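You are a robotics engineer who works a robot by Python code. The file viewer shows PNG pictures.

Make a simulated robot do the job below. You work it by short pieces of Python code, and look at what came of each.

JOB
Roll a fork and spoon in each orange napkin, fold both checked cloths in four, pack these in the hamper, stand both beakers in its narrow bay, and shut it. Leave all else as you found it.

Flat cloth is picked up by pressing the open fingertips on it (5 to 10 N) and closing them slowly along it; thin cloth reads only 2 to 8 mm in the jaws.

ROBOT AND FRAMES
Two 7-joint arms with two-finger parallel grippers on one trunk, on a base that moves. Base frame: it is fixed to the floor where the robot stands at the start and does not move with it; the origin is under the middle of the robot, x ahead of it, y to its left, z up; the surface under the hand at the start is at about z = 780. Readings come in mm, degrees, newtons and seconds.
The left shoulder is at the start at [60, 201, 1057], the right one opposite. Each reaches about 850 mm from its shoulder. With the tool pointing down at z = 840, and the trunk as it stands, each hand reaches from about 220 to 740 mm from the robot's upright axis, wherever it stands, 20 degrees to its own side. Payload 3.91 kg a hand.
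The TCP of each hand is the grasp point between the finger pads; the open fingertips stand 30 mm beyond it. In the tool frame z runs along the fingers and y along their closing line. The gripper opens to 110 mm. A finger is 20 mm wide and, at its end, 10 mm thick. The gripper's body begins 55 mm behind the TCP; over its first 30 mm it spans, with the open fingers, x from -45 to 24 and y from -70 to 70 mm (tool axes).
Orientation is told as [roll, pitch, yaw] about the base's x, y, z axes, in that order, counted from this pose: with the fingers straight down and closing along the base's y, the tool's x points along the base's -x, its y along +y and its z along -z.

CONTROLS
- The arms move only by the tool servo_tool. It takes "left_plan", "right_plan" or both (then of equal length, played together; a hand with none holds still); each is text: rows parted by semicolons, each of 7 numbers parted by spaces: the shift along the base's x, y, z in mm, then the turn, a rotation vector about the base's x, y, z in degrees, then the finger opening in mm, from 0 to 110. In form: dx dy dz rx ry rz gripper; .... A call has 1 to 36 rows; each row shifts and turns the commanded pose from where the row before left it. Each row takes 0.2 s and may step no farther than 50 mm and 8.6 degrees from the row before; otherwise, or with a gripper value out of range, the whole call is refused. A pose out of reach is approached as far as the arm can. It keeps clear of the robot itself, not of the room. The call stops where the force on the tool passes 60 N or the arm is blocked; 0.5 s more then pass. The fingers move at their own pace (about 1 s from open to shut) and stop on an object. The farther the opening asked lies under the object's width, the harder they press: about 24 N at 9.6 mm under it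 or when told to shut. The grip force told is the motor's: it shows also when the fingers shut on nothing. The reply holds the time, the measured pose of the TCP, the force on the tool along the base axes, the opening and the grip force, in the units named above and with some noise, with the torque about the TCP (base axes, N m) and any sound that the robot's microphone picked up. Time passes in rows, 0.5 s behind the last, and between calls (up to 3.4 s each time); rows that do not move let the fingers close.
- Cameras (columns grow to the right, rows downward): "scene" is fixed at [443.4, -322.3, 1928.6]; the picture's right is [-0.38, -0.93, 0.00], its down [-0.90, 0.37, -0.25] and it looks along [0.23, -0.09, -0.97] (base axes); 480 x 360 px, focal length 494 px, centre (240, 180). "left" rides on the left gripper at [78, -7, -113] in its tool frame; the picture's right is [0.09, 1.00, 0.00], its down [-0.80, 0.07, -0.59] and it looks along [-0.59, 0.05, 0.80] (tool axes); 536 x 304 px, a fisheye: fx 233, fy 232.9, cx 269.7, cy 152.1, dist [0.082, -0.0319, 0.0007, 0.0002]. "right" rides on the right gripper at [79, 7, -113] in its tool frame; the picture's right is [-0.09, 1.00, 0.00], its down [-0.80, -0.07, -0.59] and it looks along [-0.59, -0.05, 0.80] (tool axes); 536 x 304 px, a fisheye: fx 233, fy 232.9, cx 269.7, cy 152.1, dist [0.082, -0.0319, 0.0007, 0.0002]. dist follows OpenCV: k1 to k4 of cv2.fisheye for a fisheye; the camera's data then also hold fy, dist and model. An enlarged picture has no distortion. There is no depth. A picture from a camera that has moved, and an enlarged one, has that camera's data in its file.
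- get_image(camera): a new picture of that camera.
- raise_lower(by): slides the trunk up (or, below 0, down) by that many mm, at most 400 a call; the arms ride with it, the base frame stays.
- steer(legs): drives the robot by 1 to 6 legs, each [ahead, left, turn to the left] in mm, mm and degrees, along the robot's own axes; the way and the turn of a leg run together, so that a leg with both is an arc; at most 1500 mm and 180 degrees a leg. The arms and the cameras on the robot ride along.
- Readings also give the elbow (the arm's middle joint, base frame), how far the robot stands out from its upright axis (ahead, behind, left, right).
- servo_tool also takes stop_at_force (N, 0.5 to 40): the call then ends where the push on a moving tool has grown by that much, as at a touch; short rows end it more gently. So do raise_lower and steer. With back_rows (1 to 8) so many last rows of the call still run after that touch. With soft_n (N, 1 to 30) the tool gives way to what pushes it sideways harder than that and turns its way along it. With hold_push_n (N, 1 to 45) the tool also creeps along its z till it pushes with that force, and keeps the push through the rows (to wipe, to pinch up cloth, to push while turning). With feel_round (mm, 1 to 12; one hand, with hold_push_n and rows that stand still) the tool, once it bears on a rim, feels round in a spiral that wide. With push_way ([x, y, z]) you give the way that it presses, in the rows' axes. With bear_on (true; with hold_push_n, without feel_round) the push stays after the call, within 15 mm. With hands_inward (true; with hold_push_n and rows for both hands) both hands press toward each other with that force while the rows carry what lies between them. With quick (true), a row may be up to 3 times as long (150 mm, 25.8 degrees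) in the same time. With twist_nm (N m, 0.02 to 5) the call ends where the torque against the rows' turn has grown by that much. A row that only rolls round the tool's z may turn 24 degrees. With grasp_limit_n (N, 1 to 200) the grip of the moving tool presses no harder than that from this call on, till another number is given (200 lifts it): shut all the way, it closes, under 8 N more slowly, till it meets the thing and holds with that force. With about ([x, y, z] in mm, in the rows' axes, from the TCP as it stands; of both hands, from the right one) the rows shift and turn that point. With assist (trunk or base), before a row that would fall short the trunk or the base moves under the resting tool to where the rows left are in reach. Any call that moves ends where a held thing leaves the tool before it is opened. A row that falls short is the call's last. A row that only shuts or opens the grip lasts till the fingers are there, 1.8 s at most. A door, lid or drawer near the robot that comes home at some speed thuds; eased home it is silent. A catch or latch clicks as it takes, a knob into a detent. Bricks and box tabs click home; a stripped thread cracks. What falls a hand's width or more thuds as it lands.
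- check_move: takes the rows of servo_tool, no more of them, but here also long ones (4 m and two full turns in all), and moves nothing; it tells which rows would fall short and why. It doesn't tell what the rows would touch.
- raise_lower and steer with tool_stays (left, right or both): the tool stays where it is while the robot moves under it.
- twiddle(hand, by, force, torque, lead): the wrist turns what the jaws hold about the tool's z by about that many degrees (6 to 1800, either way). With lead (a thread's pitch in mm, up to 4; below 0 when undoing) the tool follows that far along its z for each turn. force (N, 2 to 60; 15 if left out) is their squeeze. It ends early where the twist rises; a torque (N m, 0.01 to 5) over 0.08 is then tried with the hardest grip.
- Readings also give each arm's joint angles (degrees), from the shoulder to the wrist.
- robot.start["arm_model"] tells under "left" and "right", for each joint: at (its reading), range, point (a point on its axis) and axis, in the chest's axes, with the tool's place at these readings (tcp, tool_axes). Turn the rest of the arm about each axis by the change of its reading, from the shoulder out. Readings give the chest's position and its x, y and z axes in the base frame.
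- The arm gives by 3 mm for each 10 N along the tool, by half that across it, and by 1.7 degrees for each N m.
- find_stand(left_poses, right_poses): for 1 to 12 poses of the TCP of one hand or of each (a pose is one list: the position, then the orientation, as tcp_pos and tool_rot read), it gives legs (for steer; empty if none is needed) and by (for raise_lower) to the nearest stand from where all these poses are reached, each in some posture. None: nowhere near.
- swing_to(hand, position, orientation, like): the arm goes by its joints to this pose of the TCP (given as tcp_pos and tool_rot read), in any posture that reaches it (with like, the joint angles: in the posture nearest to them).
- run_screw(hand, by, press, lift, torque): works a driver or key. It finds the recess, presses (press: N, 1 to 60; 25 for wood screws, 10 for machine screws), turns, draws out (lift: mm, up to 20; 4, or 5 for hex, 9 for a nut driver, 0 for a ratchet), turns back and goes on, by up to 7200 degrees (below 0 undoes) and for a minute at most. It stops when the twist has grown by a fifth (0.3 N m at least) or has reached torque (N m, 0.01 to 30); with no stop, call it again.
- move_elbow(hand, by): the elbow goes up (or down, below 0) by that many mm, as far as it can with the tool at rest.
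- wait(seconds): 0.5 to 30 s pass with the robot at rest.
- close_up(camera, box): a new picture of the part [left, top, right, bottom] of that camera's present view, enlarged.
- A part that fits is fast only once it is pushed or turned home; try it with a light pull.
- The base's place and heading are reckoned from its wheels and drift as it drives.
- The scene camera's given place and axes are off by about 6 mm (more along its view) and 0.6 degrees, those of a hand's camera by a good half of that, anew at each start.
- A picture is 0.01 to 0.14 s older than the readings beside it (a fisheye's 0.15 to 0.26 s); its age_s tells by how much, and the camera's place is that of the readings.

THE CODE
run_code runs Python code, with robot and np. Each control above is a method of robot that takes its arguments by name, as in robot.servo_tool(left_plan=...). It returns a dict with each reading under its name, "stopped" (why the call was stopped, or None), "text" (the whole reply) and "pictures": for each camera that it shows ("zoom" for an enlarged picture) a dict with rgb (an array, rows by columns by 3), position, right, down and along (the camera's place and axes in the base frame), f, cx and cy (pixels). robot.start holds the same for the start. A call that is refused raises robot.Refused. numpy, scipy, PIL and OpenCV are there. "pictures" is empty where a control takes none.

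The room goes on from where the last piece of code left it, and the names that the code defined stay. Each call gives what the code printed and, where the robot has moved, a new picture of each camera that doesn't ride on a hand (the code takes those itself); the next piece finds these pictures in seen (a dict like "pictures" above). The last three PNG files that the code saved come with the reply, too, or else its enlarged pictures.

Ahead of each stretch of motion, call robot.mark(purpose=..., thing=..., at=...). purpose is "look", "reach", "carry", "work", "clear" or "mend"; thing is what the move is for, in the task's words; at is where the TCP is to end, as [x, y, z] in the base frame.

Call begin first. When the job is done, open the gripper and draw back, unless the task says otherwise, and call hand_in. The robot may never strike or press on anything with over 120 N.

Request:
begin()

```text
The code runs in /workdir/runs/start0.
time_s: 0.0
left_tcp_pos: [377.0, -18.9, 1293.8]
left_tool_rot: [0.0, 0.0, 0.0]
left_ft_force: [0.0, 0.0, 0.0]
left_torque: [0.0, 0.0, 0.0]
left_width: 110.1
left_grip_force: 0.1
left_joint angles: [-55.0, 30.2, -12.6, 51.4, -8.9, 112.7, 40.9]
left_elbow: [157.0, 171.0, 1379.0]
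right_tcp_pos: [394.9, -481.4, 1242.7]
right_tool_rot: [0.1, 0.0, 0.1]
right_ft_force: [0.0, 0.0, 0.0]
right_torque: [0.0, 0.0, 0.0]
right_width: 110.1
right_grip_force: 0.0
right_joint angles: [26.1, 12.9, 7.5, 51.7, -21.6, 107.5, -27.0]
right_elbow: [127.9, -345.0, 1355.0]
trunk travel left (down, up): [-501.0, 89.0]
robot x, y, heading: [1.1, 3.0, 0.1]
stands out: [440.0, 290.0, 300.0, 550.0]
chest position: [1.5, -1.2, 1056.4]
chest axes: [[1.0, 0.0, -0.0015], [0.0, 1.0, 0.0011], [0.0015, -0.0011, 1.0]]
at 0 s; pictures: scene
```

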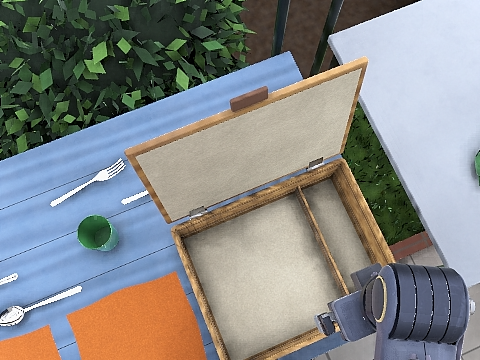

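```python
from PIL import Image
import json, os
print(robot.start.keys())
print({k:v for k,v in robot.start.items() if k not in ('pictures',)})
def save(p, name, scale=1):
    im = Image.fromarray(p['rgb'])
    if scale!=1: im = im.resize((int(im.width*scale), int(im.height*scale)), Image.LANCZOS)
    im.save(name)
for c in ['scene','left','right']:
    r = robot.get_image(camera=c)
    p = r['pictures'][c]
    print(c, {k:v for k,v in p.items() if k!='rgb'})
    save(p, c+'.png', 2)
```

```text
dict_keys(['stopped', 'text', 'time_s', 'left_tcp_pos', 'left_tool_rot', 'left_ft_force', 'left_torque', 'left_width', 'left_grip_force', 'left_joint angles', 'left_elbow', 'right_tcp_pos', 'right_tool_rot', 'right_ft_force', 'right_torque', 'right_width', 'right_grip_force', 'right_joint angles', 'right_elbow', 'trunk travel left (down, up)', 'robot x, y, heading', 'stands out', 'chest position', 'chest axes', 'pictures', 'arm_model'])
{'stopped': None, 'text': 'time_s: 0.0\nleft_tcp_pos: [377.0, -18.9, 1293.8]\nleft_tool_rot: [0.0, 0.0, 0.0]\nleft_ft_force: [0.0, 0.0, 0.0]\nleft_torque: [0.0, 0.0, 0.0]\nleft_width: 110.1\nleft_grip_force: 0.1\nleft_joint angles: [-55.0, 30.2, -12.6, 51.4, -8.9, 112.7, 40.9]\nleft_elbow: [157.0, 171.0, 1379.0]\nright_tcp_pos: [394.9, -481.4, 1242.7]\nright_tool_rot: [0.1, 0.0, 0.1]\nright_ft_force: [0.0, 0.0, 0.0]\nright_torque: [0.0, 0.0, 0.0]\nright_width: 110.1\nright_grip_force: 0.0\nright_joint angles: [26.1, 12.9, 7.5, 51.7, -21.6, 107.5, -27.0]\nright_elbow: [127.9, -345.0, 1355.0]\ntrunk travel left (down, up): [-501.0, 89.0]\nrobot x, y, heading: [1.1, 3.0, 0.1]\nstands out: [440.0, 290.0, 300.0, 550.0]\nchest position: [1.5, -1.2, 1056.4]\nchest axes: [[1.0, 0.0, -0.0015], [0.0, 1.0, 0.0011], [0.0015, -0.0011, 1.0]]', 'time_s': 0.0, 'left_tcp_pos':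 [377.0, -18.9, 1293.8], 'left_tool_rot': [0.0, 0.0, 0.0], 'left_ft_force': [0.0, 0.0, 0.0], 'left_torque': [0.0, 0.0, 0.0], 'left_width': 110.1, 'left_grip_force': 0.1, 'left_joint angles': [-55.0, 30.2, -12.6, 51.4, -8.9, 112.7, 40.9], 'left_elbow': [157.0, 171.0, 1379.0], 'right_tcp_pos': [394.9, -481.4, 1242.7], 'right_tool_rot': [0.1, 0.0, 0.1], 'right_ft_force': [0.0, 0.0, 0.0], 'right_torque': [0.0, 0.0, 0.0], 'right_width': 110.1, 'right_grip_force': 0.0, 'right_joint angles': [26.1, 12.9, 7.5, 51.7, -21.6, 107.5, -27.0], 'right_elbow': [127.9, -345.0, 1355.0], 'trunk travel left (down, up)': [-501.0, 89.0], 'robot x, y, heading': [1.1, 3.0, 0.1], 'stands out': [440.0, 290.0, 300.0, 550.0], 'chest position': [1.5, -1.2, 1056.4], 'chest axes': [[1.0, 0.0, -0.0015], [0.0, 1.0, 0.0011], [0.0015, -0.0011, 1.0]], 'arm_model': {'left': {'at': [-54.99, 30.16, -12.56, 51.35, -8.86, 112.72, 40.86], 'range': [[-129.0, 129.0], [-84.0, 118.0], [-147.0, 147.0], [2.0, 152.0], [-164.0, 164.0], [-115.0, 115.0], [-172.0, 172.0]], 'point': [[58.7, 147.3, -151.0], [58.5, 202.6, 0.1], [87.6, 193.6, 96.8], [155.4, 172.5, 322.5], [225.0, 112.3, 361.3], [372.8, -15.6, 443.8], [372.9, -15.7, 373.8]], 'axis': [[-0.0014, 0.344, 0.939], [0.8194, 0.5387, -0.1961], [-0.2869, 0.089, -0.9538], [0.6919, 0.708, -0.142], [-0.6967, 0.6028, -0.389], [0.6543, 0.7562, 0.0], [-0.0022, 0.0019, 1.0]], 'slides': [False, False, False, False, False, False, False], 'tcp': [373.2, -16.0, 238.8], 'tool_axes': [[-1.0, 0.0002, -0.0022], [0.0002, 1.0, -0.0019], [0.0022, -0.0019, -1.0]]}, 'right': {'at': [26.1, 12.86, 7.54, 51.65, -21.6, 107.52, -26.99], 'range': [[-129.0, 129.0], [-84.0, 118.0], [-147.0, 147.0], [2.0, 152.0], [-164.0, 164.0], [-115.0, 115.0], [-172.0, 172.0]], 'point': [[58.7, -145.2, -150.7], [58.5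, -200.2, 0.5], [78.6, -243.3, 90.1], [125.6, -344.0, 299.0], [210.4, -387.0, 329.3], [390.7, -478.5, 393.8], [390.9, -478.5, 323.8]], 'axis': [[0.0014, 0.3418, -0.9398], [0.4396, 0.8439, 0.3076], [0.1986, -0.4253, 0.883], [0.3208, 0.8795, 0.3515], [0.8496, -0.4312, 0.3038], [0.4524, 0.8918, 0.0009], [0.003, -0.0005, -1.0]], 'slides': [False, False, False, False, False, False, False], 'tcp': [391.3, -478.6, 188.8], 'tool_axes': [[-1.0, -0.0016, -0.003], [-0.0016, 1.0, -0.0006], [0.003, -0.0005, -1.0]]}}}
scene {'position': array([ 443.4, -322.3, 1928.6]), 'right': array([-0.38 , -0.925,  0.   ]), 'down': array([-0.8966,  0.3683, -0.2459]), 'along': array([ 0.2275, -0.0935, -0.9693]), 'f': 494.5, 'cx': 240.0, 'cy': 180.0, 'age_s': 0.106}
left {'position': array([ 299.1,  -25.3, 1407. ]), 'right': array([-0.0869,  0.9962,  0.0013]), 'down': array([0.8016, 0.0691, 0.5939]), 'along': array([ 0.5914,  0.0526, -0.8046]), 'f': 233.0, 'cx': 269.7, 'cy': 152.1, 'fy': 232.9, 'dist': array([ 0.082 , -0.0319,  0.0007,  0.0002]), 'model': 'fisheye', 'age_s': 0.201}
right {'position': array([ 316.3, -474.3, 1356. ]), 'right': array([0.0874, 0.9962, 0.0027]), 'down': array([ 0.8012, -0.0719,  0.5941]), 'along': array([ 0.592 , -0.0497, -0.8044]), 'f': 233.0, 'cx': 269.7, 'cy': 152.1, 'fy': 232.9, 'dist': array([ 0.082 , -0.0319,  0.0007,  0.0002]), 'model': 'fisheye', 'age_s': 0.201}
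at 0 s; pictures: scene.png, left.png, right.png
```

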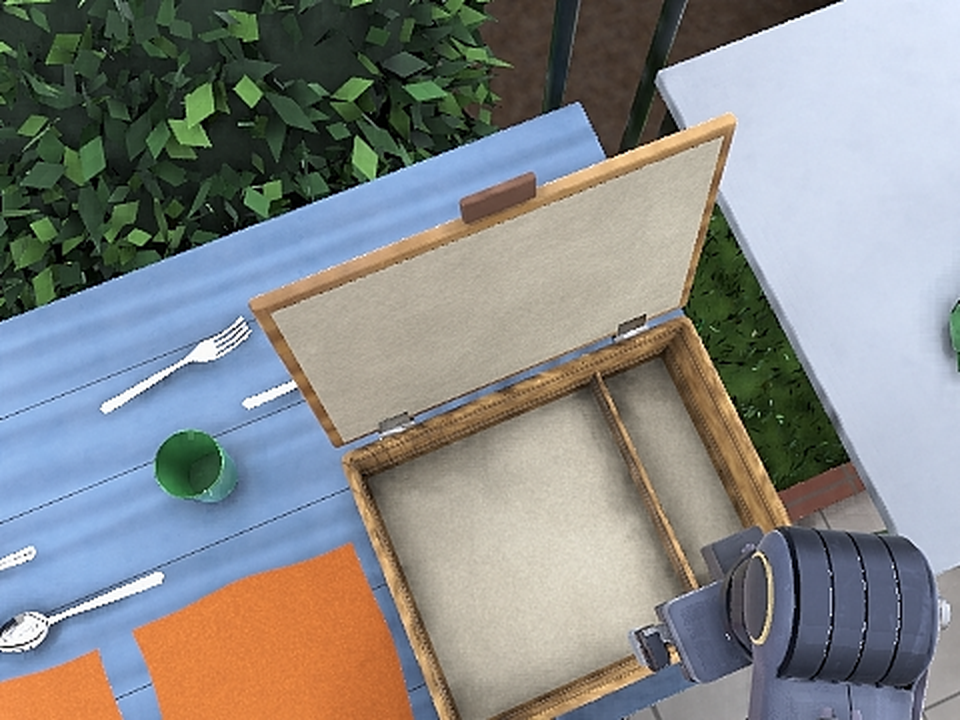

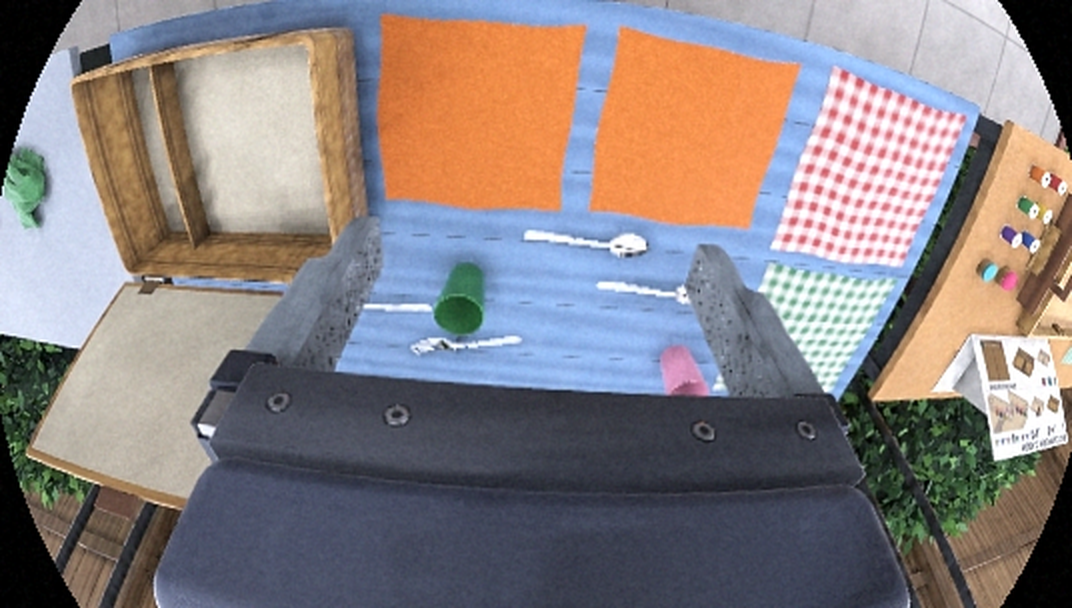

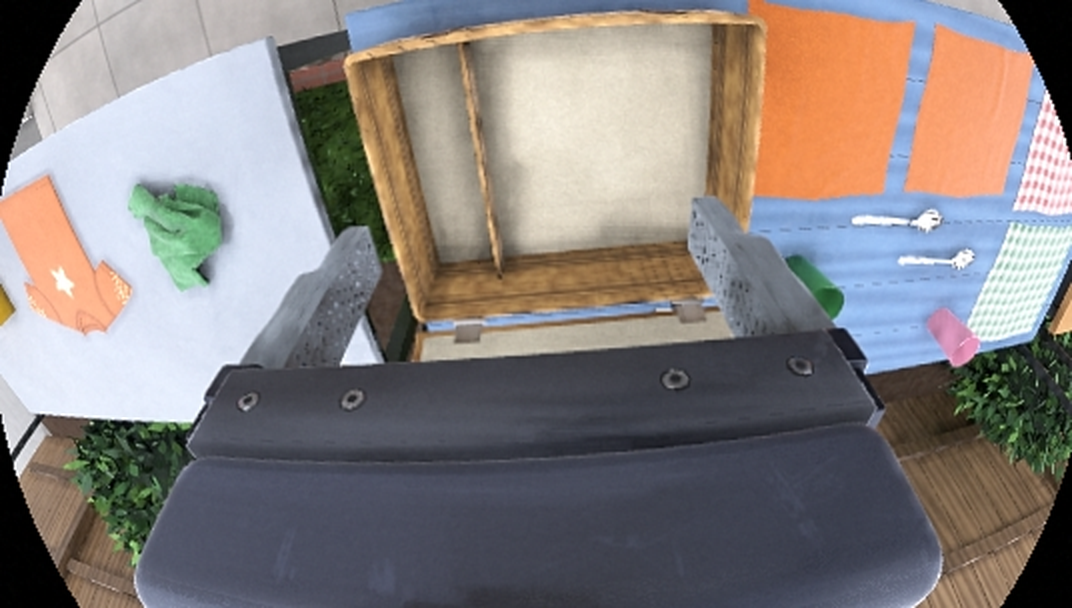

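```python
import cv2
from scipy.spatial.transform import Rotation as Rot
from PIL import ImageDraw
def proj(p, P):
    P = np.asarray(P, float); d = P - p['position']
    x = d@p['right']; y = d@p['down']; z = d@p['along']
    if p.get('model')=='fisheye':
        r = np.hypot(x,y); th = np.arctan2(r,z); k = p['dist']
        thd = th*(1+k[0]*th**2+k[1]*th**4+k[2]*th**6+k[3]*th**8)
        s = thd/np.maximum(r,1e-9)
        u = p['cx']+p['f']*x*s; v = p['cy']+p.get('fy',p['f'])*y*s
        bad = th>1.45
        u = np.where(bad,-1e4,u); v=np.where(bad,-1e4,v)
    else:
        zz = np.where(z>1,z,1e-6)
        u = p['cx']+p['f']*x/zz; v = p['cy']+p.get('fy',p['f'])*y/zz
    return np.stack([u,v],-1)
def ray(p, u, v):
    a=(u-p['cx'])/p['f']; b=(v-p['cy'])/p.get('fy',p['f'])
    if p.get('model')=='fisheye':
        thd=np.hypot(a,b); k=p['dist']; th=thd
        for _ in range(20):
            f=th*(1+k[0]*th**2+k[1]*th**4+k[2]*th**6+k[3]*th**8)-thd
            df=1+3*k[0]*th**2+5*k[1]*th**4+7*k[2]*th**6+9*k[3]*th**8
            th-=f/df
        s=np.sin(th)/max(thd,1e-9); d=a*s*p['right']+b*s*p['down']+np.cos(th)*p['along']
    else:
        d=a*p['right']+b*p['down']+p['along']
    return d/np.linalg.norm(d)
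def onz(p,u,v,z):
    d=ray(p,u,v); t=(z-p['position'][2])/d[2]; return p['position']+t*d
def tri(obs):
    A=np.zeros((3,3)); b=np.zeros(3)
    for p,u,v in obs:
        d=ray(p,u,v); M=np.eye(3)-np.outer(d,d); A+=M; b+=M@p['position']
    X=np.linalg.solve(A,b)
    res=[np.linalg.norm(np.cross(X-p['position'],ray(p,u,v))) for p,u,v in obs]
    return X,res
def ortho(ps, xr, yr, z, s=1.0, grid=50, name=None, marks=None):
    # picture: up = +x, left = +y
    if isinstance(ps,dict): ps=[ps]
    xs=np.arange(xr[1],xr[0],-1/s); ys=np.arange(yr[1],yr[0],-1/s)
    X,Y=np.meshgrid(xs,ys,indexing='ij'); P=np.stack([X,Y,np.full_like(X,z)],-1)
    out=np.zeros(X.shape+(3,),np.uint8)
    for p in ps:
        uv=proj(p,P).astype(np.float32); h,w=p['rgb'].shape[:2]
        im=cv2.remap(np.ascontiguousarray(p['rgb']),uv[...,0]-0.5,uv[...,1]-0.5,cv2.INTER_CUBIC)
        ok=(uv[...,0]>1)&(uv[...,0]<w-1)&(uv[...,1]>1)&(uv[...,1]<h-1)
        out[ok]=im[ok]
    raw=out.copy()
    if name:
        im=Image.fromarray(out); d=ImageDraw.Draw(im,'RGBA')
        if grid:
            for x in np.arange(np.ceil(xr[0]/grid)*grid,xr[1],grid):
                r=(xr[1]-x)*s; d.line([(0,r),(im.width,r)],fill=(255,255,0,70)); d.text((2,r-11),str(int(x)),fill=(255,255,0,255))
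            for y in np.arange(np.ceil(yr[0]/grid)*grid,yr[1],grid):
                c=(yr[1]-y)*s; d.line([(c,0),(c,im.height)],fill=(255,255,0,70)); d.text((c+2,2),str(int(y)),fill=(255,255,0,255))
        for m in (marks or []):
            c=(yr[1]-m[1])*s; r=(xr[1]-m[0])*s; d.ellipse([c-3,r-3,c+3,r+3],outline=(255,0,255,255))
        im.save(name)
    return raw
def pic(c): return robot.get_image(camera=c)['pictures'][c]
def zoom(c,box): return robot.close_up(camera=c,box=[int(b) for b in box])['pictures']['zoom']
S0,L0,R0=pic('scene'),pic('left'),pic('right')
ortho(L0,(150,950),(-750,900),780,0.9,name='a.png')
ortho(R0,(150,950),(-750,900),780,0.9,name='b.png')
ortho(S0,(150,1100),(-750,400),780,1.0,name='c.png')
z=zoom('left',[180,0,300,110]); print({k:(v.shape if k=='rgb' else v) for k,v in z.items()})
```

```text
{'position': array([ 299.1,  -25.3, 1407. ]), 'right': array([-0.0869,  0.9962,  0.0013]), 'down': array([0.8016, 0.0691, 0.5939]), 'along': array([ 0.5914,  0.0526, -0.8046]), 'f': 886.5, 'cx': 405.0, 'cy': 692.5, 'age_s': 0.201, 'rgb': (536, 536, 3)}
at 0 s; pictures: a.png, b.png, c.png
```

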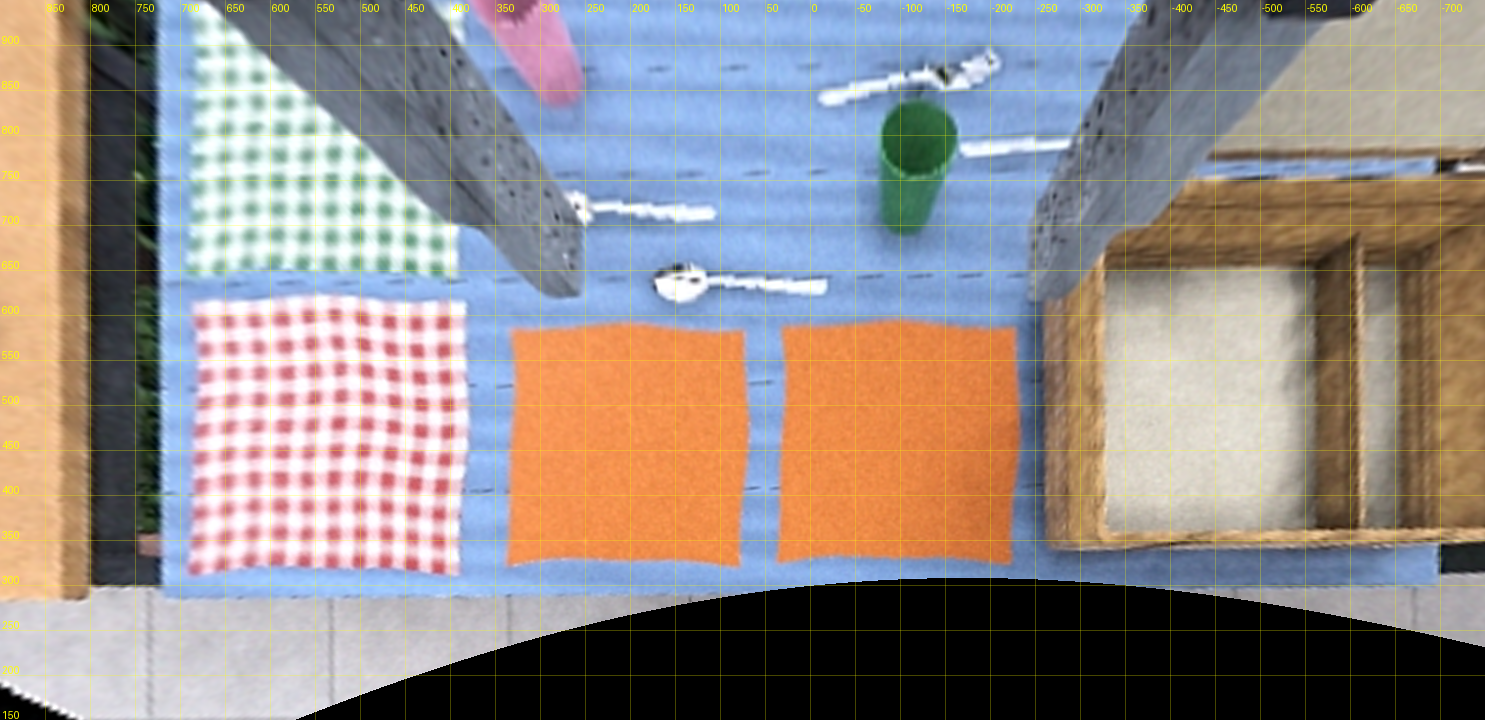

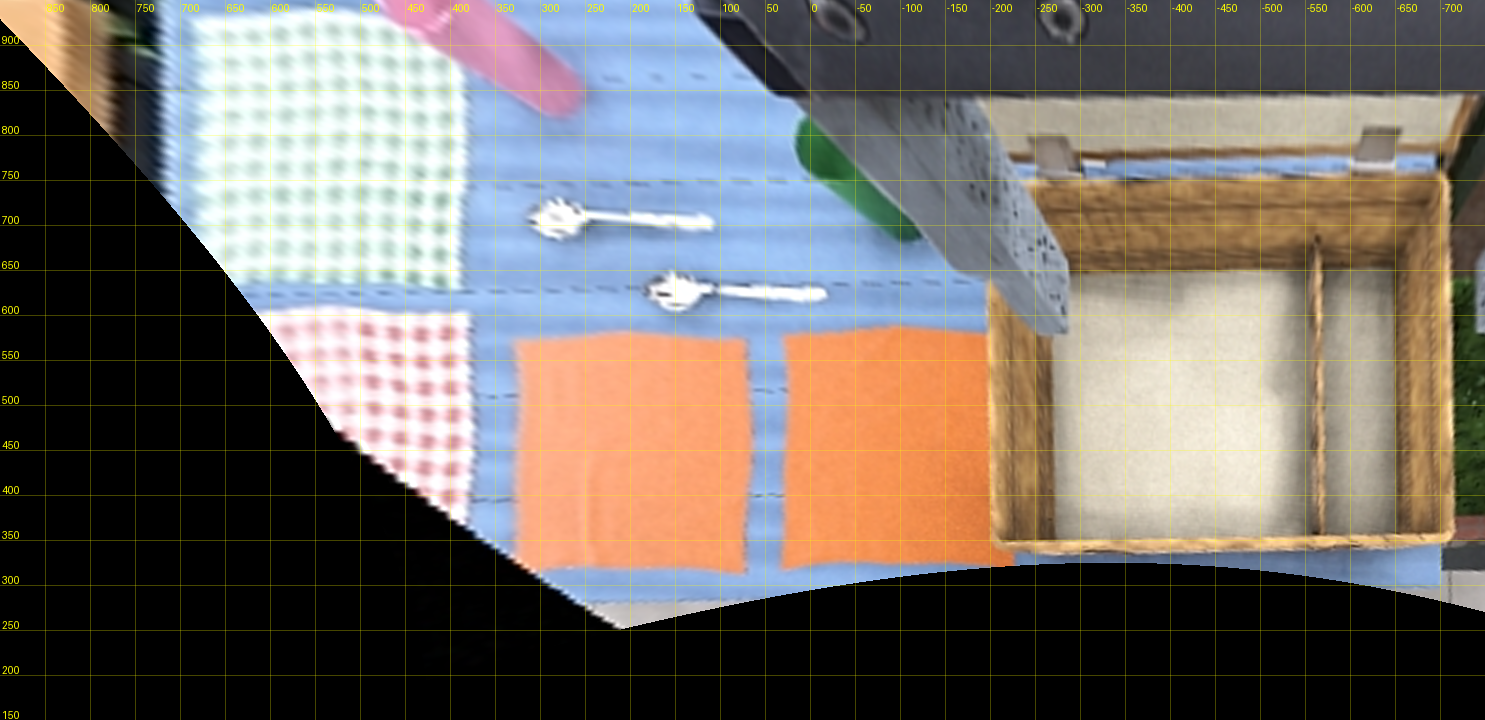

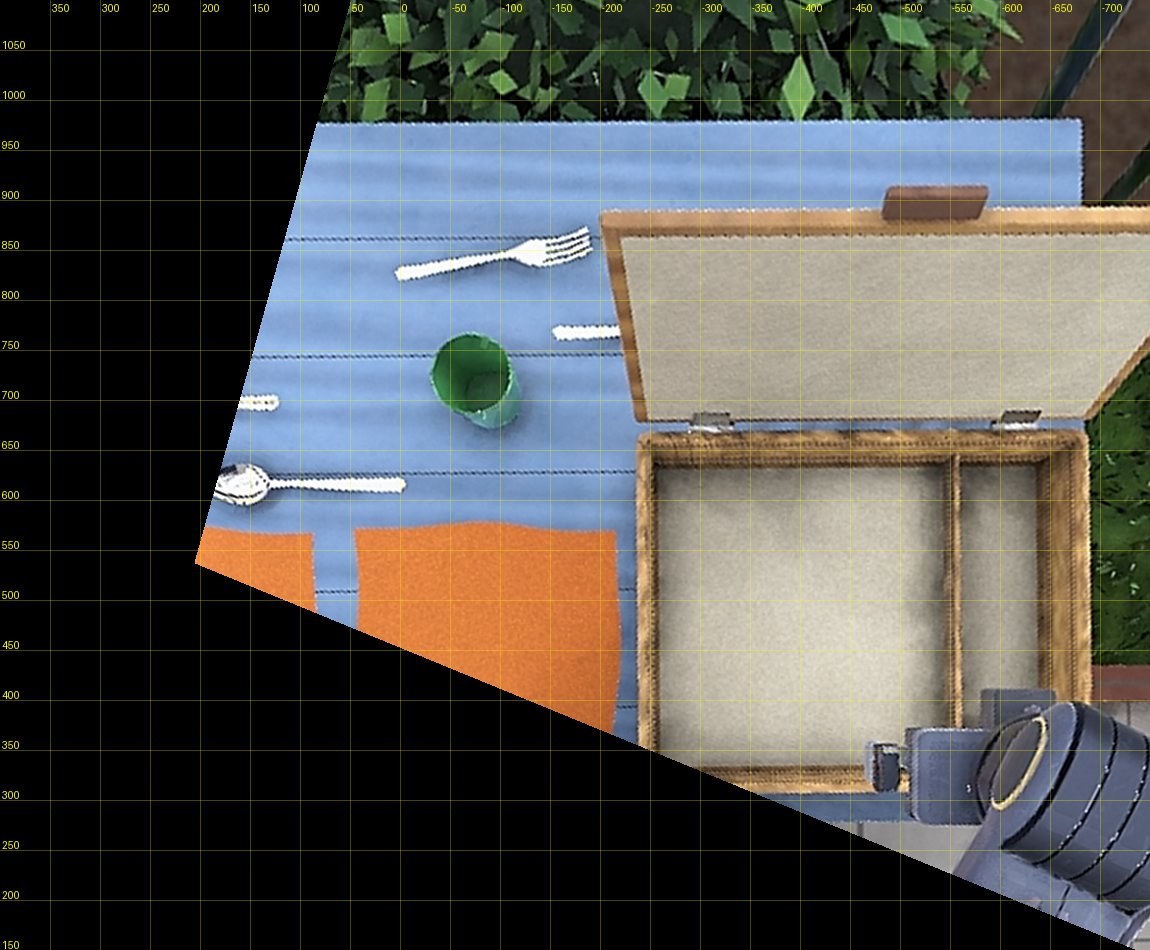

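```python
def tiles(c, xr, yr, z, n=110, p0=None):
    p0 = p0 or pic(c)
    X,Y=np.meshgrid(np.linspace(xr[0],xr[1],40),np.linspace(yr[0],yr[1],40))
    uv=proj(p0,np.stack([X,Y,np.full_like(X,z)],-1)).reshape(-1,2)
    h,w=p0['rgb'].shape[:2]
    uv=uv[(uv[:,0]>0)&(uv[:,0]<w)&(uv[:,1]>0)&(uv[:,1]<h)]
    st=int(n*0.8); out=[]
    u0,v0=uv.min(0); u1,v1=uv.max(0)
    for u in np.arange(u0-n*0.1,u1,st):
        for v in np.arange(v0-n*0.1,v1,st):
            uu=min(max(u,0),w-n); vv=min(max(v,0),h-n)
            if ((uv[:,0]>uu)&(uv[:,0]<uu+n)&(uv[:,1]>vv)&(uv[:,1]<vv+n)).any():
                try: out.append(zoom(c,[uu,vv,uu+n,vv+n]))
                except Exception as e: print('zoom fail',uu,vv,e)
    return [p0]+out
import time
t=time.time()
TL0=tiles('left',(280,1000),(-720,740),780)
TR0=tiles('right',(280,1000),(-720,740),780)
TS0=tiles('scene',(280,1000),(-720,240),780)
print(len(TL0),len(TR0),len(TS0),time.time()-t)
ortho(TL0,(250,1020),(-350,760),780,1.3,name='a.png')
ortho(TR0,(250,1020),(-350,760),780,1.3,name='b.png')
ortho(TS0,(250,1020),(-750,240),780,1.3,name='c.png')
```

```text
19 16 24 22.110471963882446
at 0 s; pictures: a.png, b.png, c.png
```

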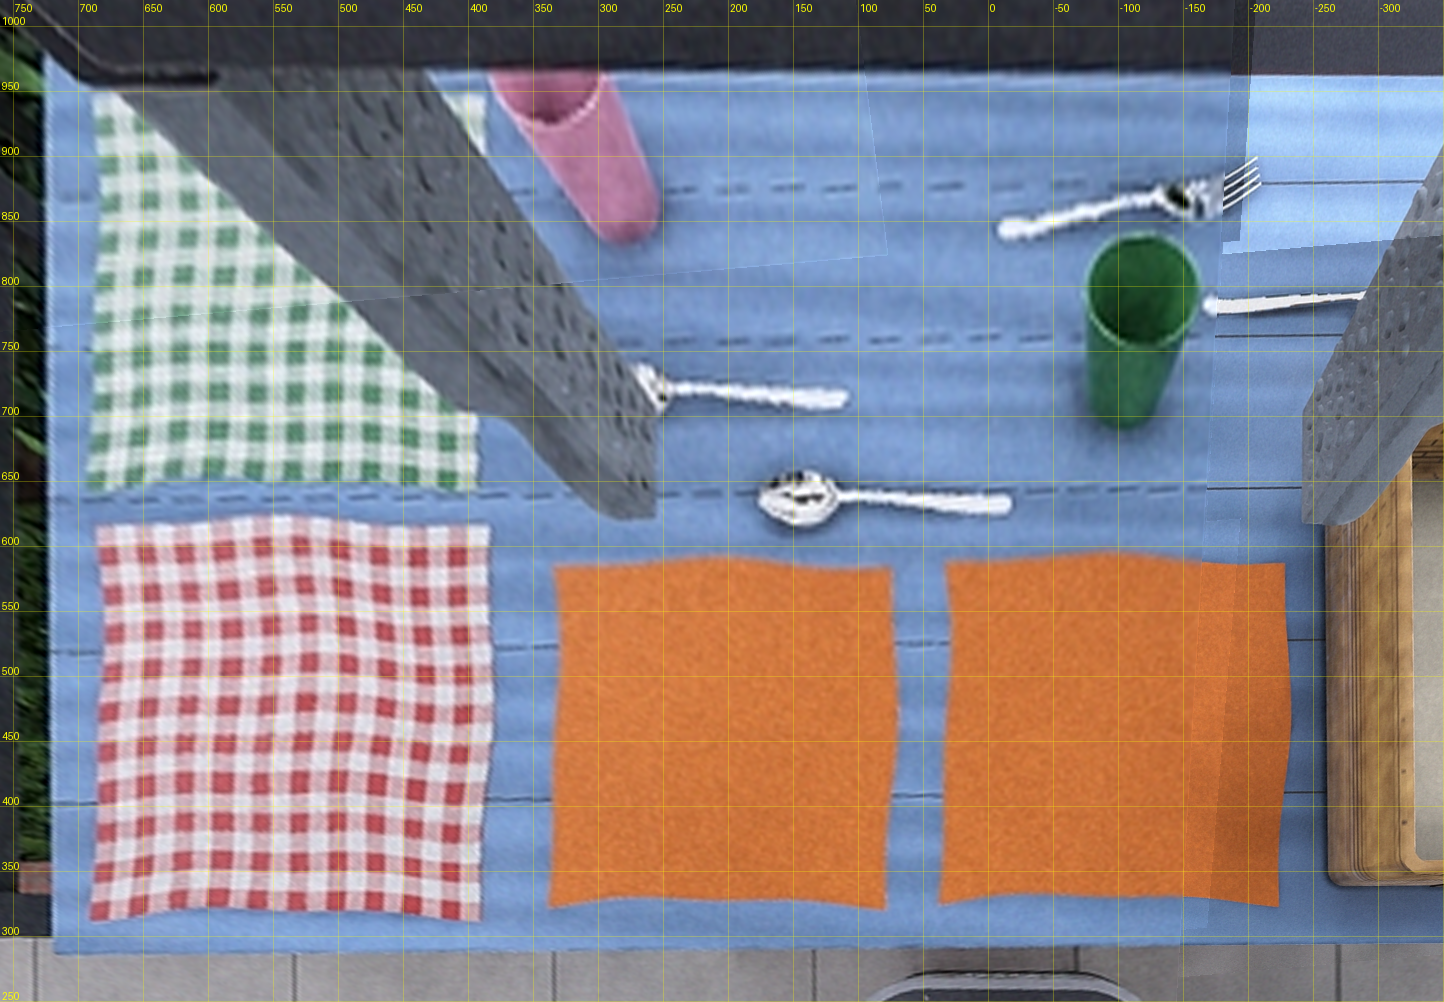

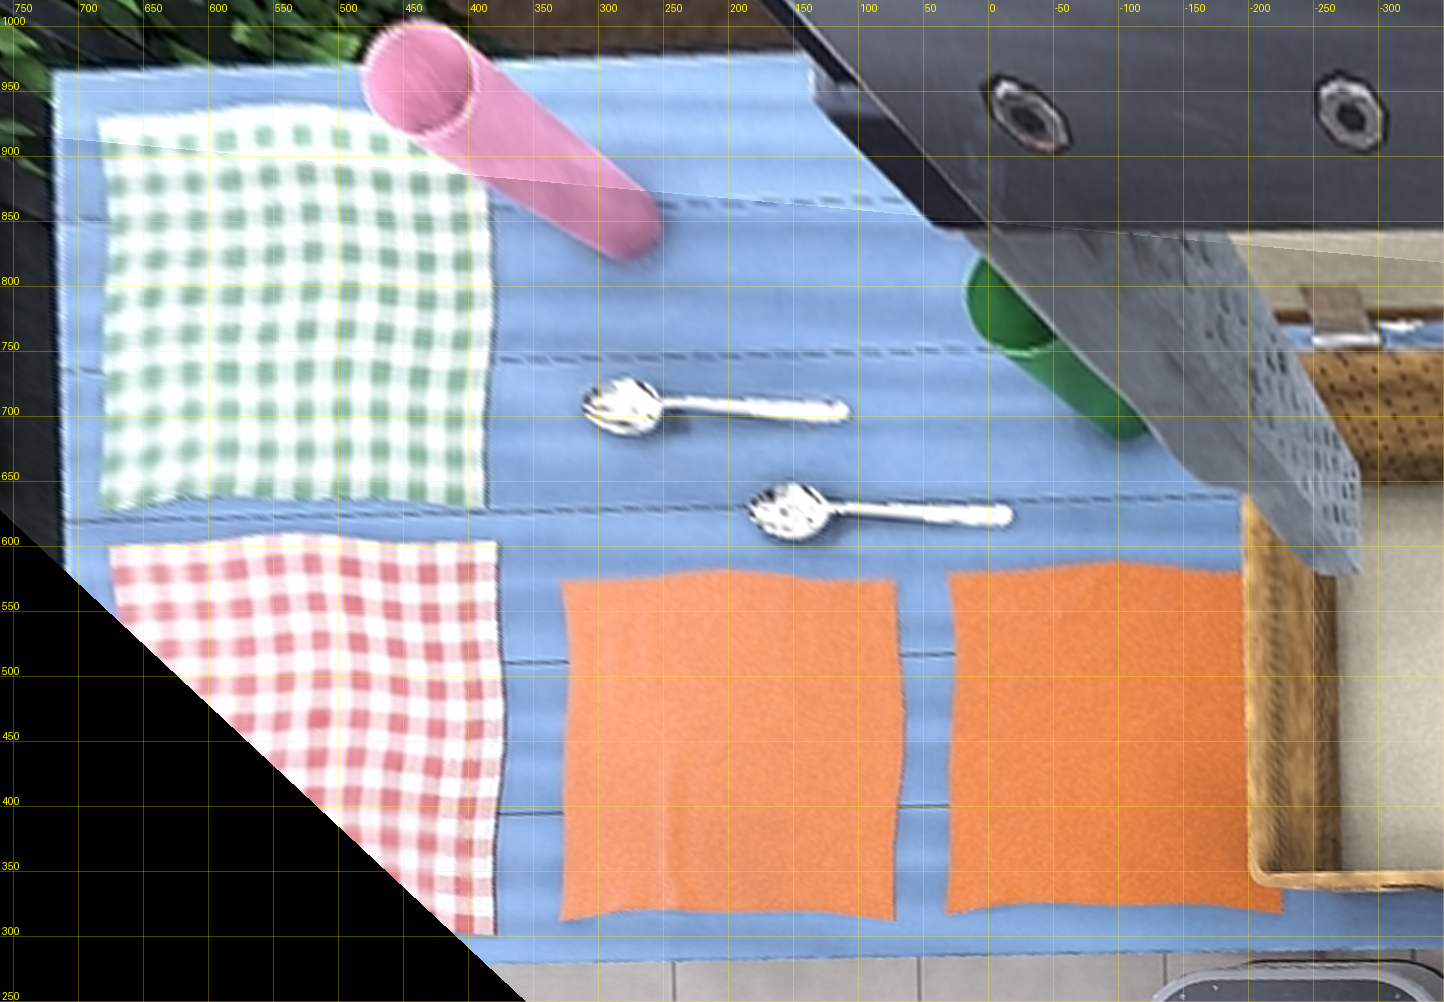

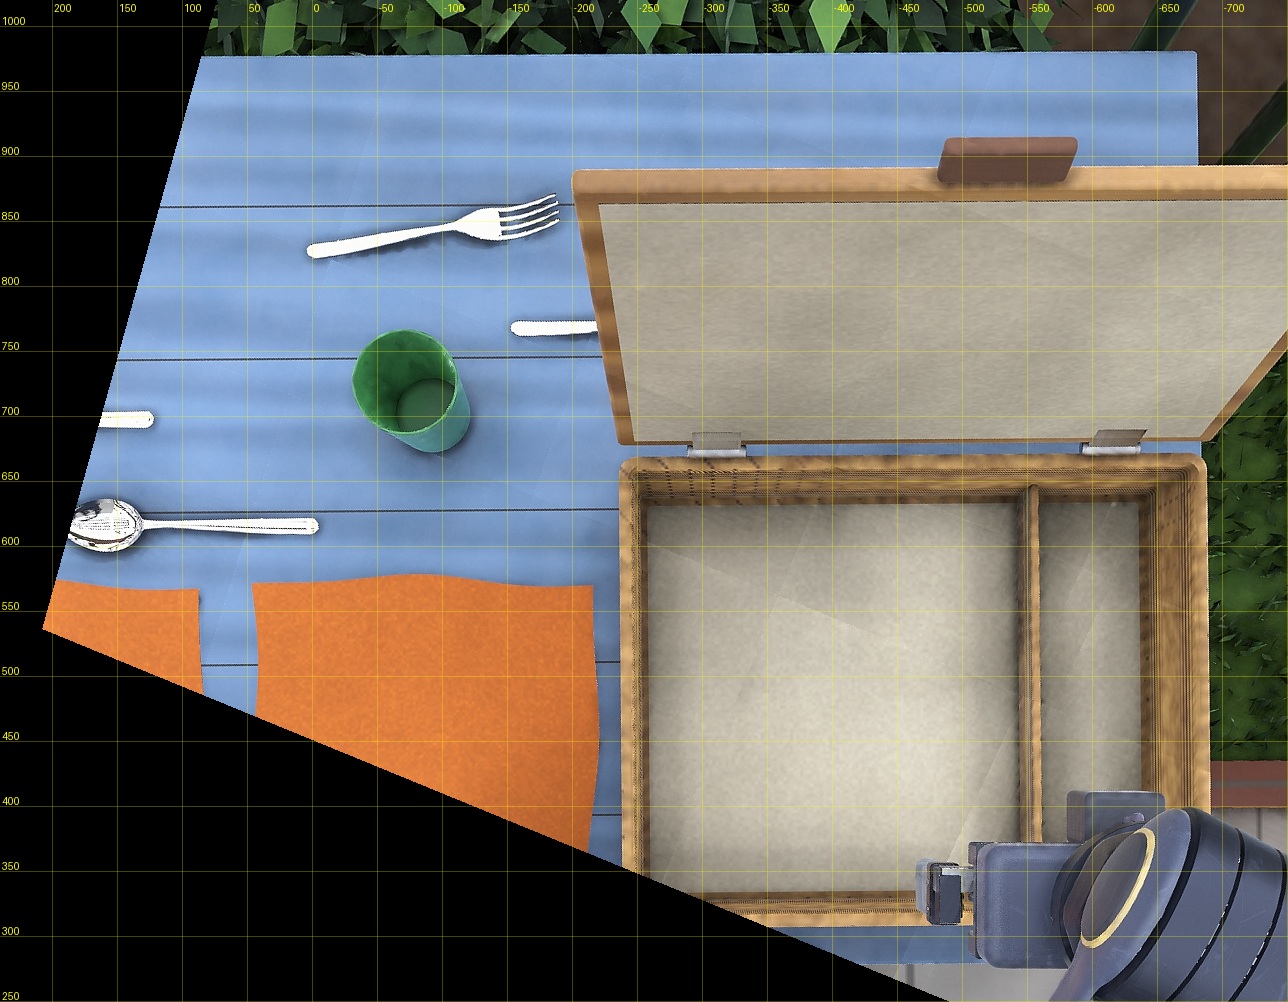

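```python
z1=zoom('left',[170,110,280,200]); save(z1,'a.png',2)
z2=zoom('left',[250,100,370,170]); save(z2,'b.png',2)
z3=zoom('left',[0,0,200,260]); save(z3,'c.png',2)
for z in (z1,z2,z3): print(z['rgb'].shape,z['f'],z['cx'],z['cy'],z['along'])
for t in TL0[1:]: print(t['rgb'].shape,t['f'],t['cx'],t['cy'],t['along'])
```

```text
(536, 536, 3) 1074.2 487.9 253.3 [ 0.5914  0.0526 -0.8046]
(536, 536, 3) 984.2 84.5 345.4 [ 0.5914  0.0526 -0.8046]
(536, 536, 3) 125.0 267.8 267.8 [ 0.5914  0.0526 -0.8046]
(536, 536, 3) 275.2 589.9 589.9 [ 0.5914  0.0526 -0.8046]
(536, 536, 3) 594.7 871.1 346.0 [ 0.5914  0.0526 -0.8046]
(536, 536, 3) 512.6 824.5 33.9 [ 0.5914  0.0526 -0.8046]
(536, 536, 3) 809.1 650.3 684.0 [ 0.5914  0.0526 -0.8046]
(536, 536, 3) 949.9 674.0 364.4 [ 0.5914  0.0526 -0.8046]
(536, 536, 3) 880.4 663.9 -40.8 [ 0.5914  0.0526 -0.8046]
(536, 536, 3) 941.9 271.1 707.3 [ 0.5914  0.0526 -0.8046]
(536, 536, 3) 1088.1 271.3 367.7 [ 0.5914  0.0526 -0.8046]
(536, 536, 3) 1023.0 271.3 -56.6 [ 0.5914  0.0526 -0.8046]
(536, 536, 3) 811.7 -109.4 684.5 [ 0.5914  0.0526 -0.8046]
(536, 536, 3) 955.3 -133.5 364.4 [ 0.5914  0.0526 -0.8046]
(536, 536, 3) 885.7 -123.8 -41.8 [ 0.5914  0.0526 -0.8046]
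(536, 536, 3) 275.2 -54.2 589.9 [ 0.5914  0.0526 -0.8046]
(536, 536, 3) 601.4 -334.7 346.4 [ 0.5914  0.0526 -0.8046]
(536, 536, 3) 519.2 -288.7 32.3 [ 0.5914  0.0526 -0.8046]
(536, 536, 3) 276.8 -57.7 593.4 [ 0.5914  0.0526 -0.8046]
(536, 536, 3) 223.7 56.1 479.6 [ 0.5914  0.0526 -0.8046]
(536, 536, 3) 257.5 -16.4 -16.4 [ 0.5914  0.0526 -0.8046]
at 0 s; pictures: a.png, b.png, c.png
```

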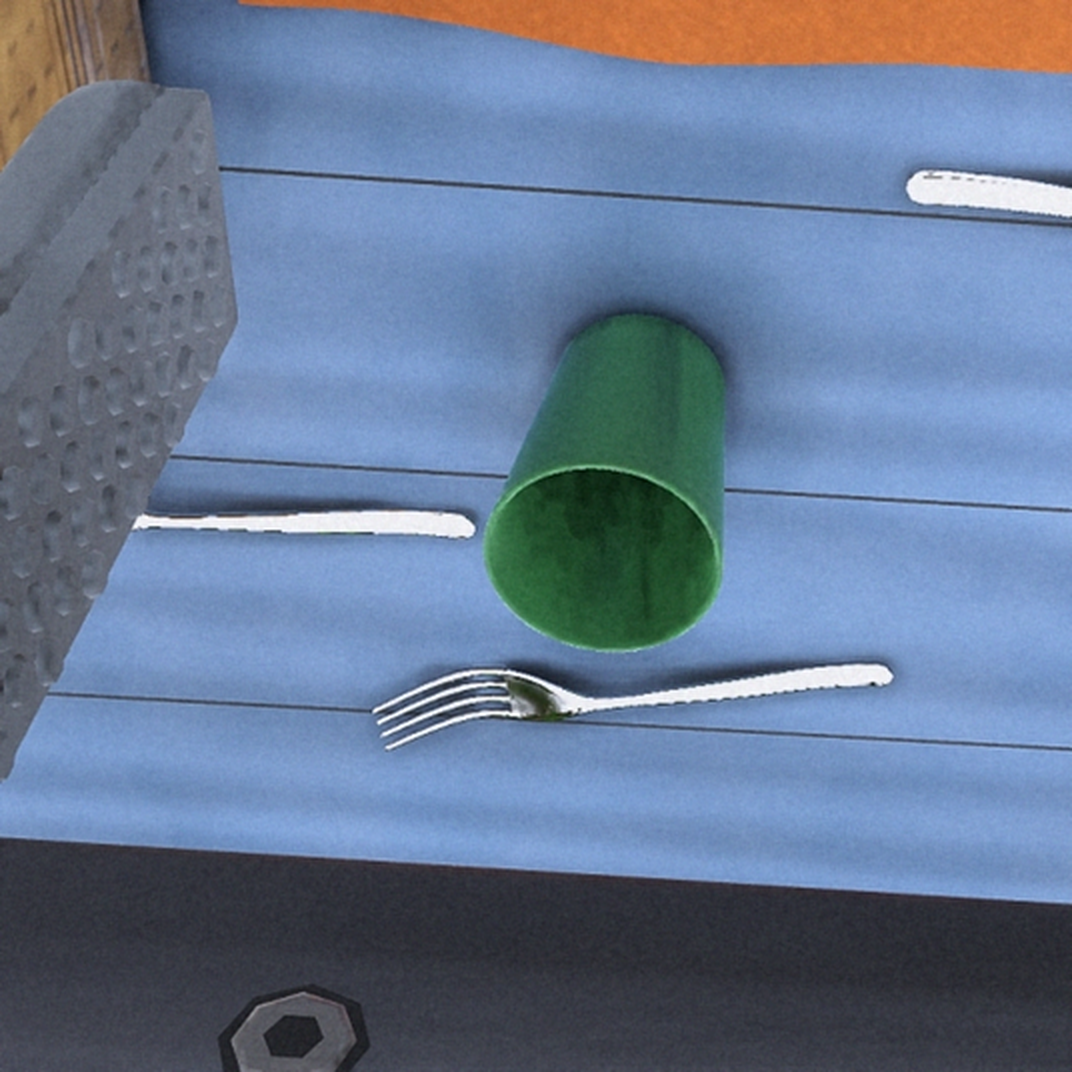

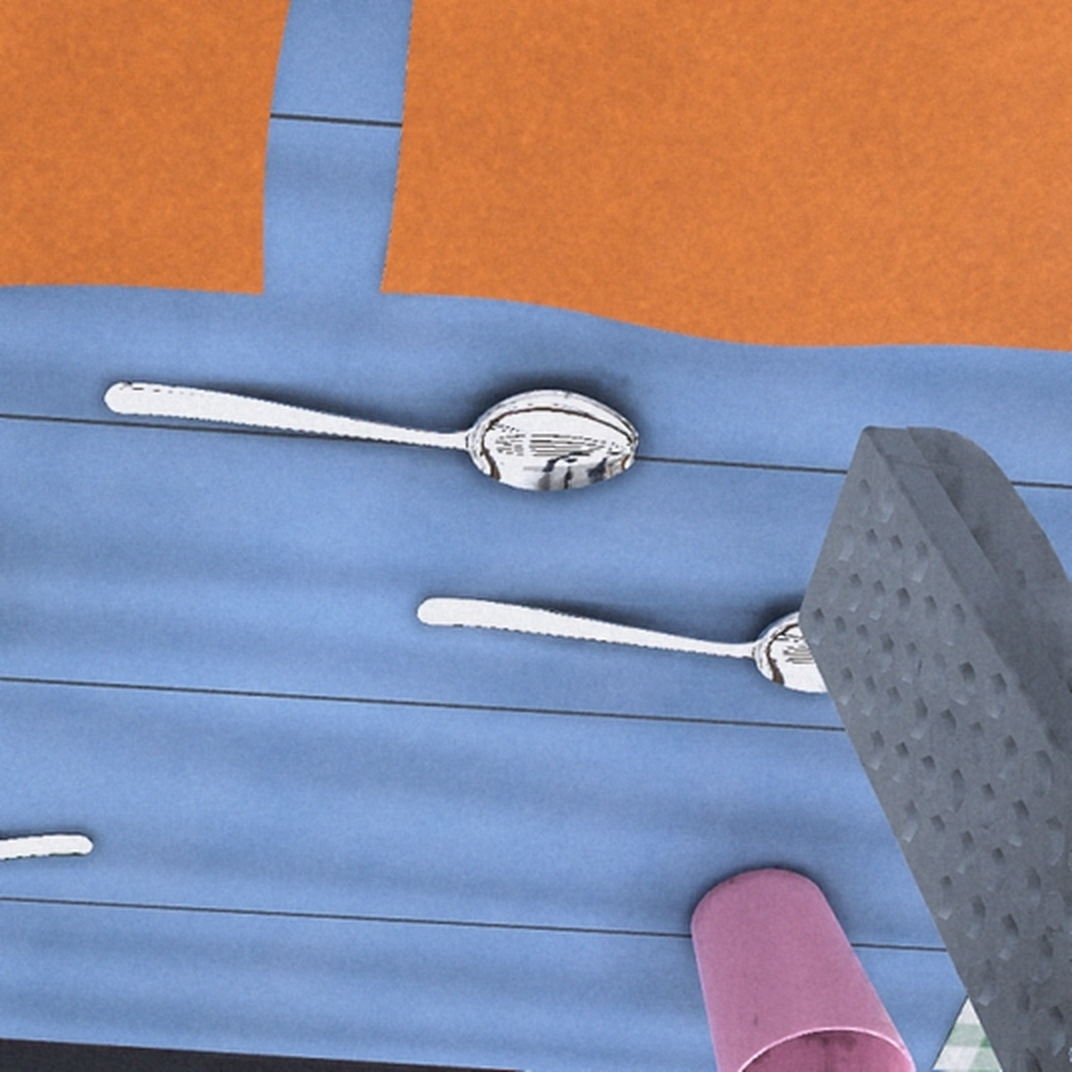

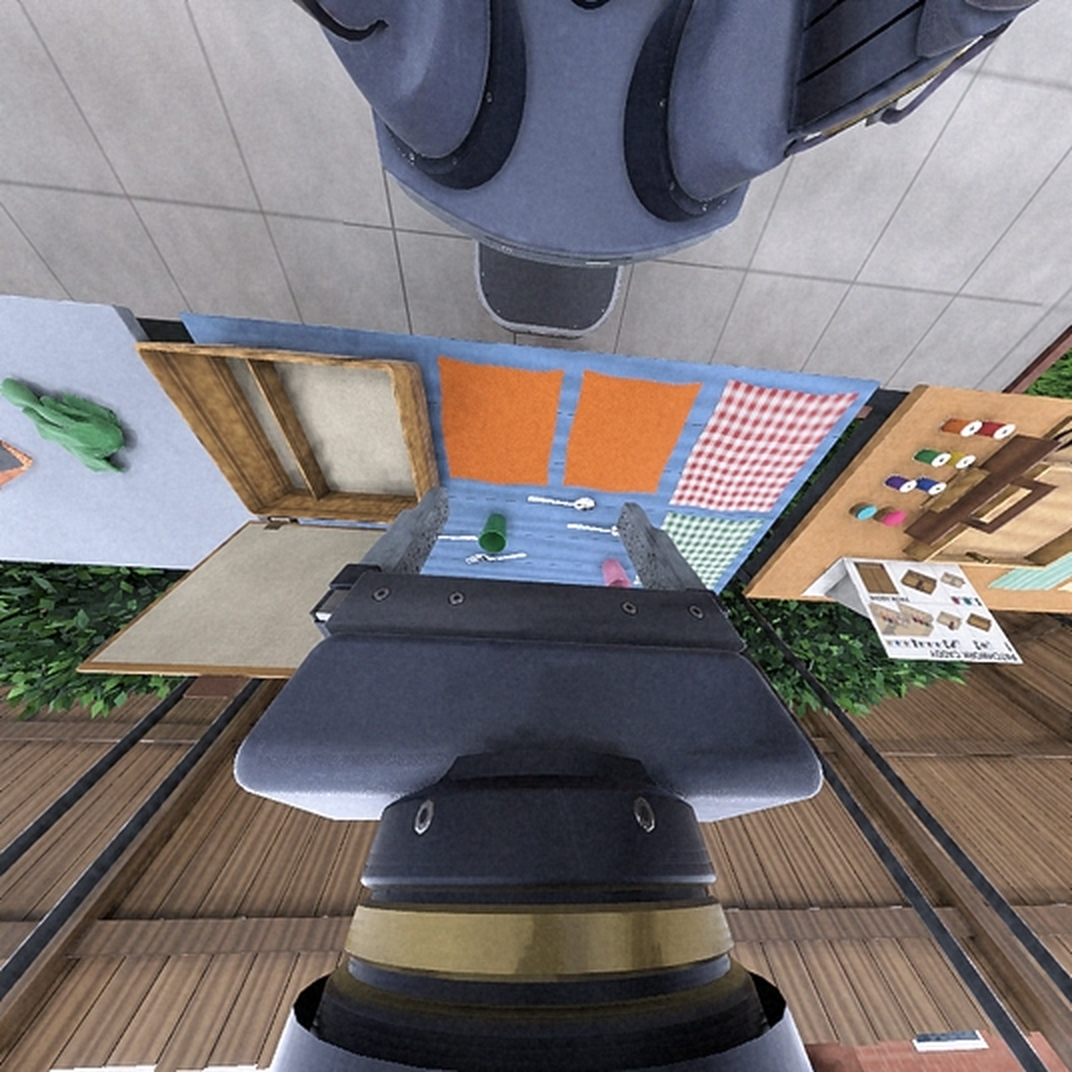

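```python
def srt(T): return [T[0]]+sorted(T[1:],key=lambda t:t['f'])
TL0,TR0=srt(TL0),srt(TR0)
HL=zoom('left',[40,10,200,170]); save(HL,'a.png',2)
HR=zoom('right',[170,0,390,190]); save(HR,'b.png',2)
HS=zoom('scene',[110,40,410,350]); save(HS,'c.png',2)
for z in (HL,HR,HS): print(z['rgb'].shape,z['f'],z['cx'],z['cy'])
```

```text
(536, 536, 3) 393.2 656.5 449.9
(536, 536, 3) 464.7 238.6 414.8
(360, 480, 3) 574.3 216.8 162.6
at 0 s; pictures: a.png, b.png, c.png
```

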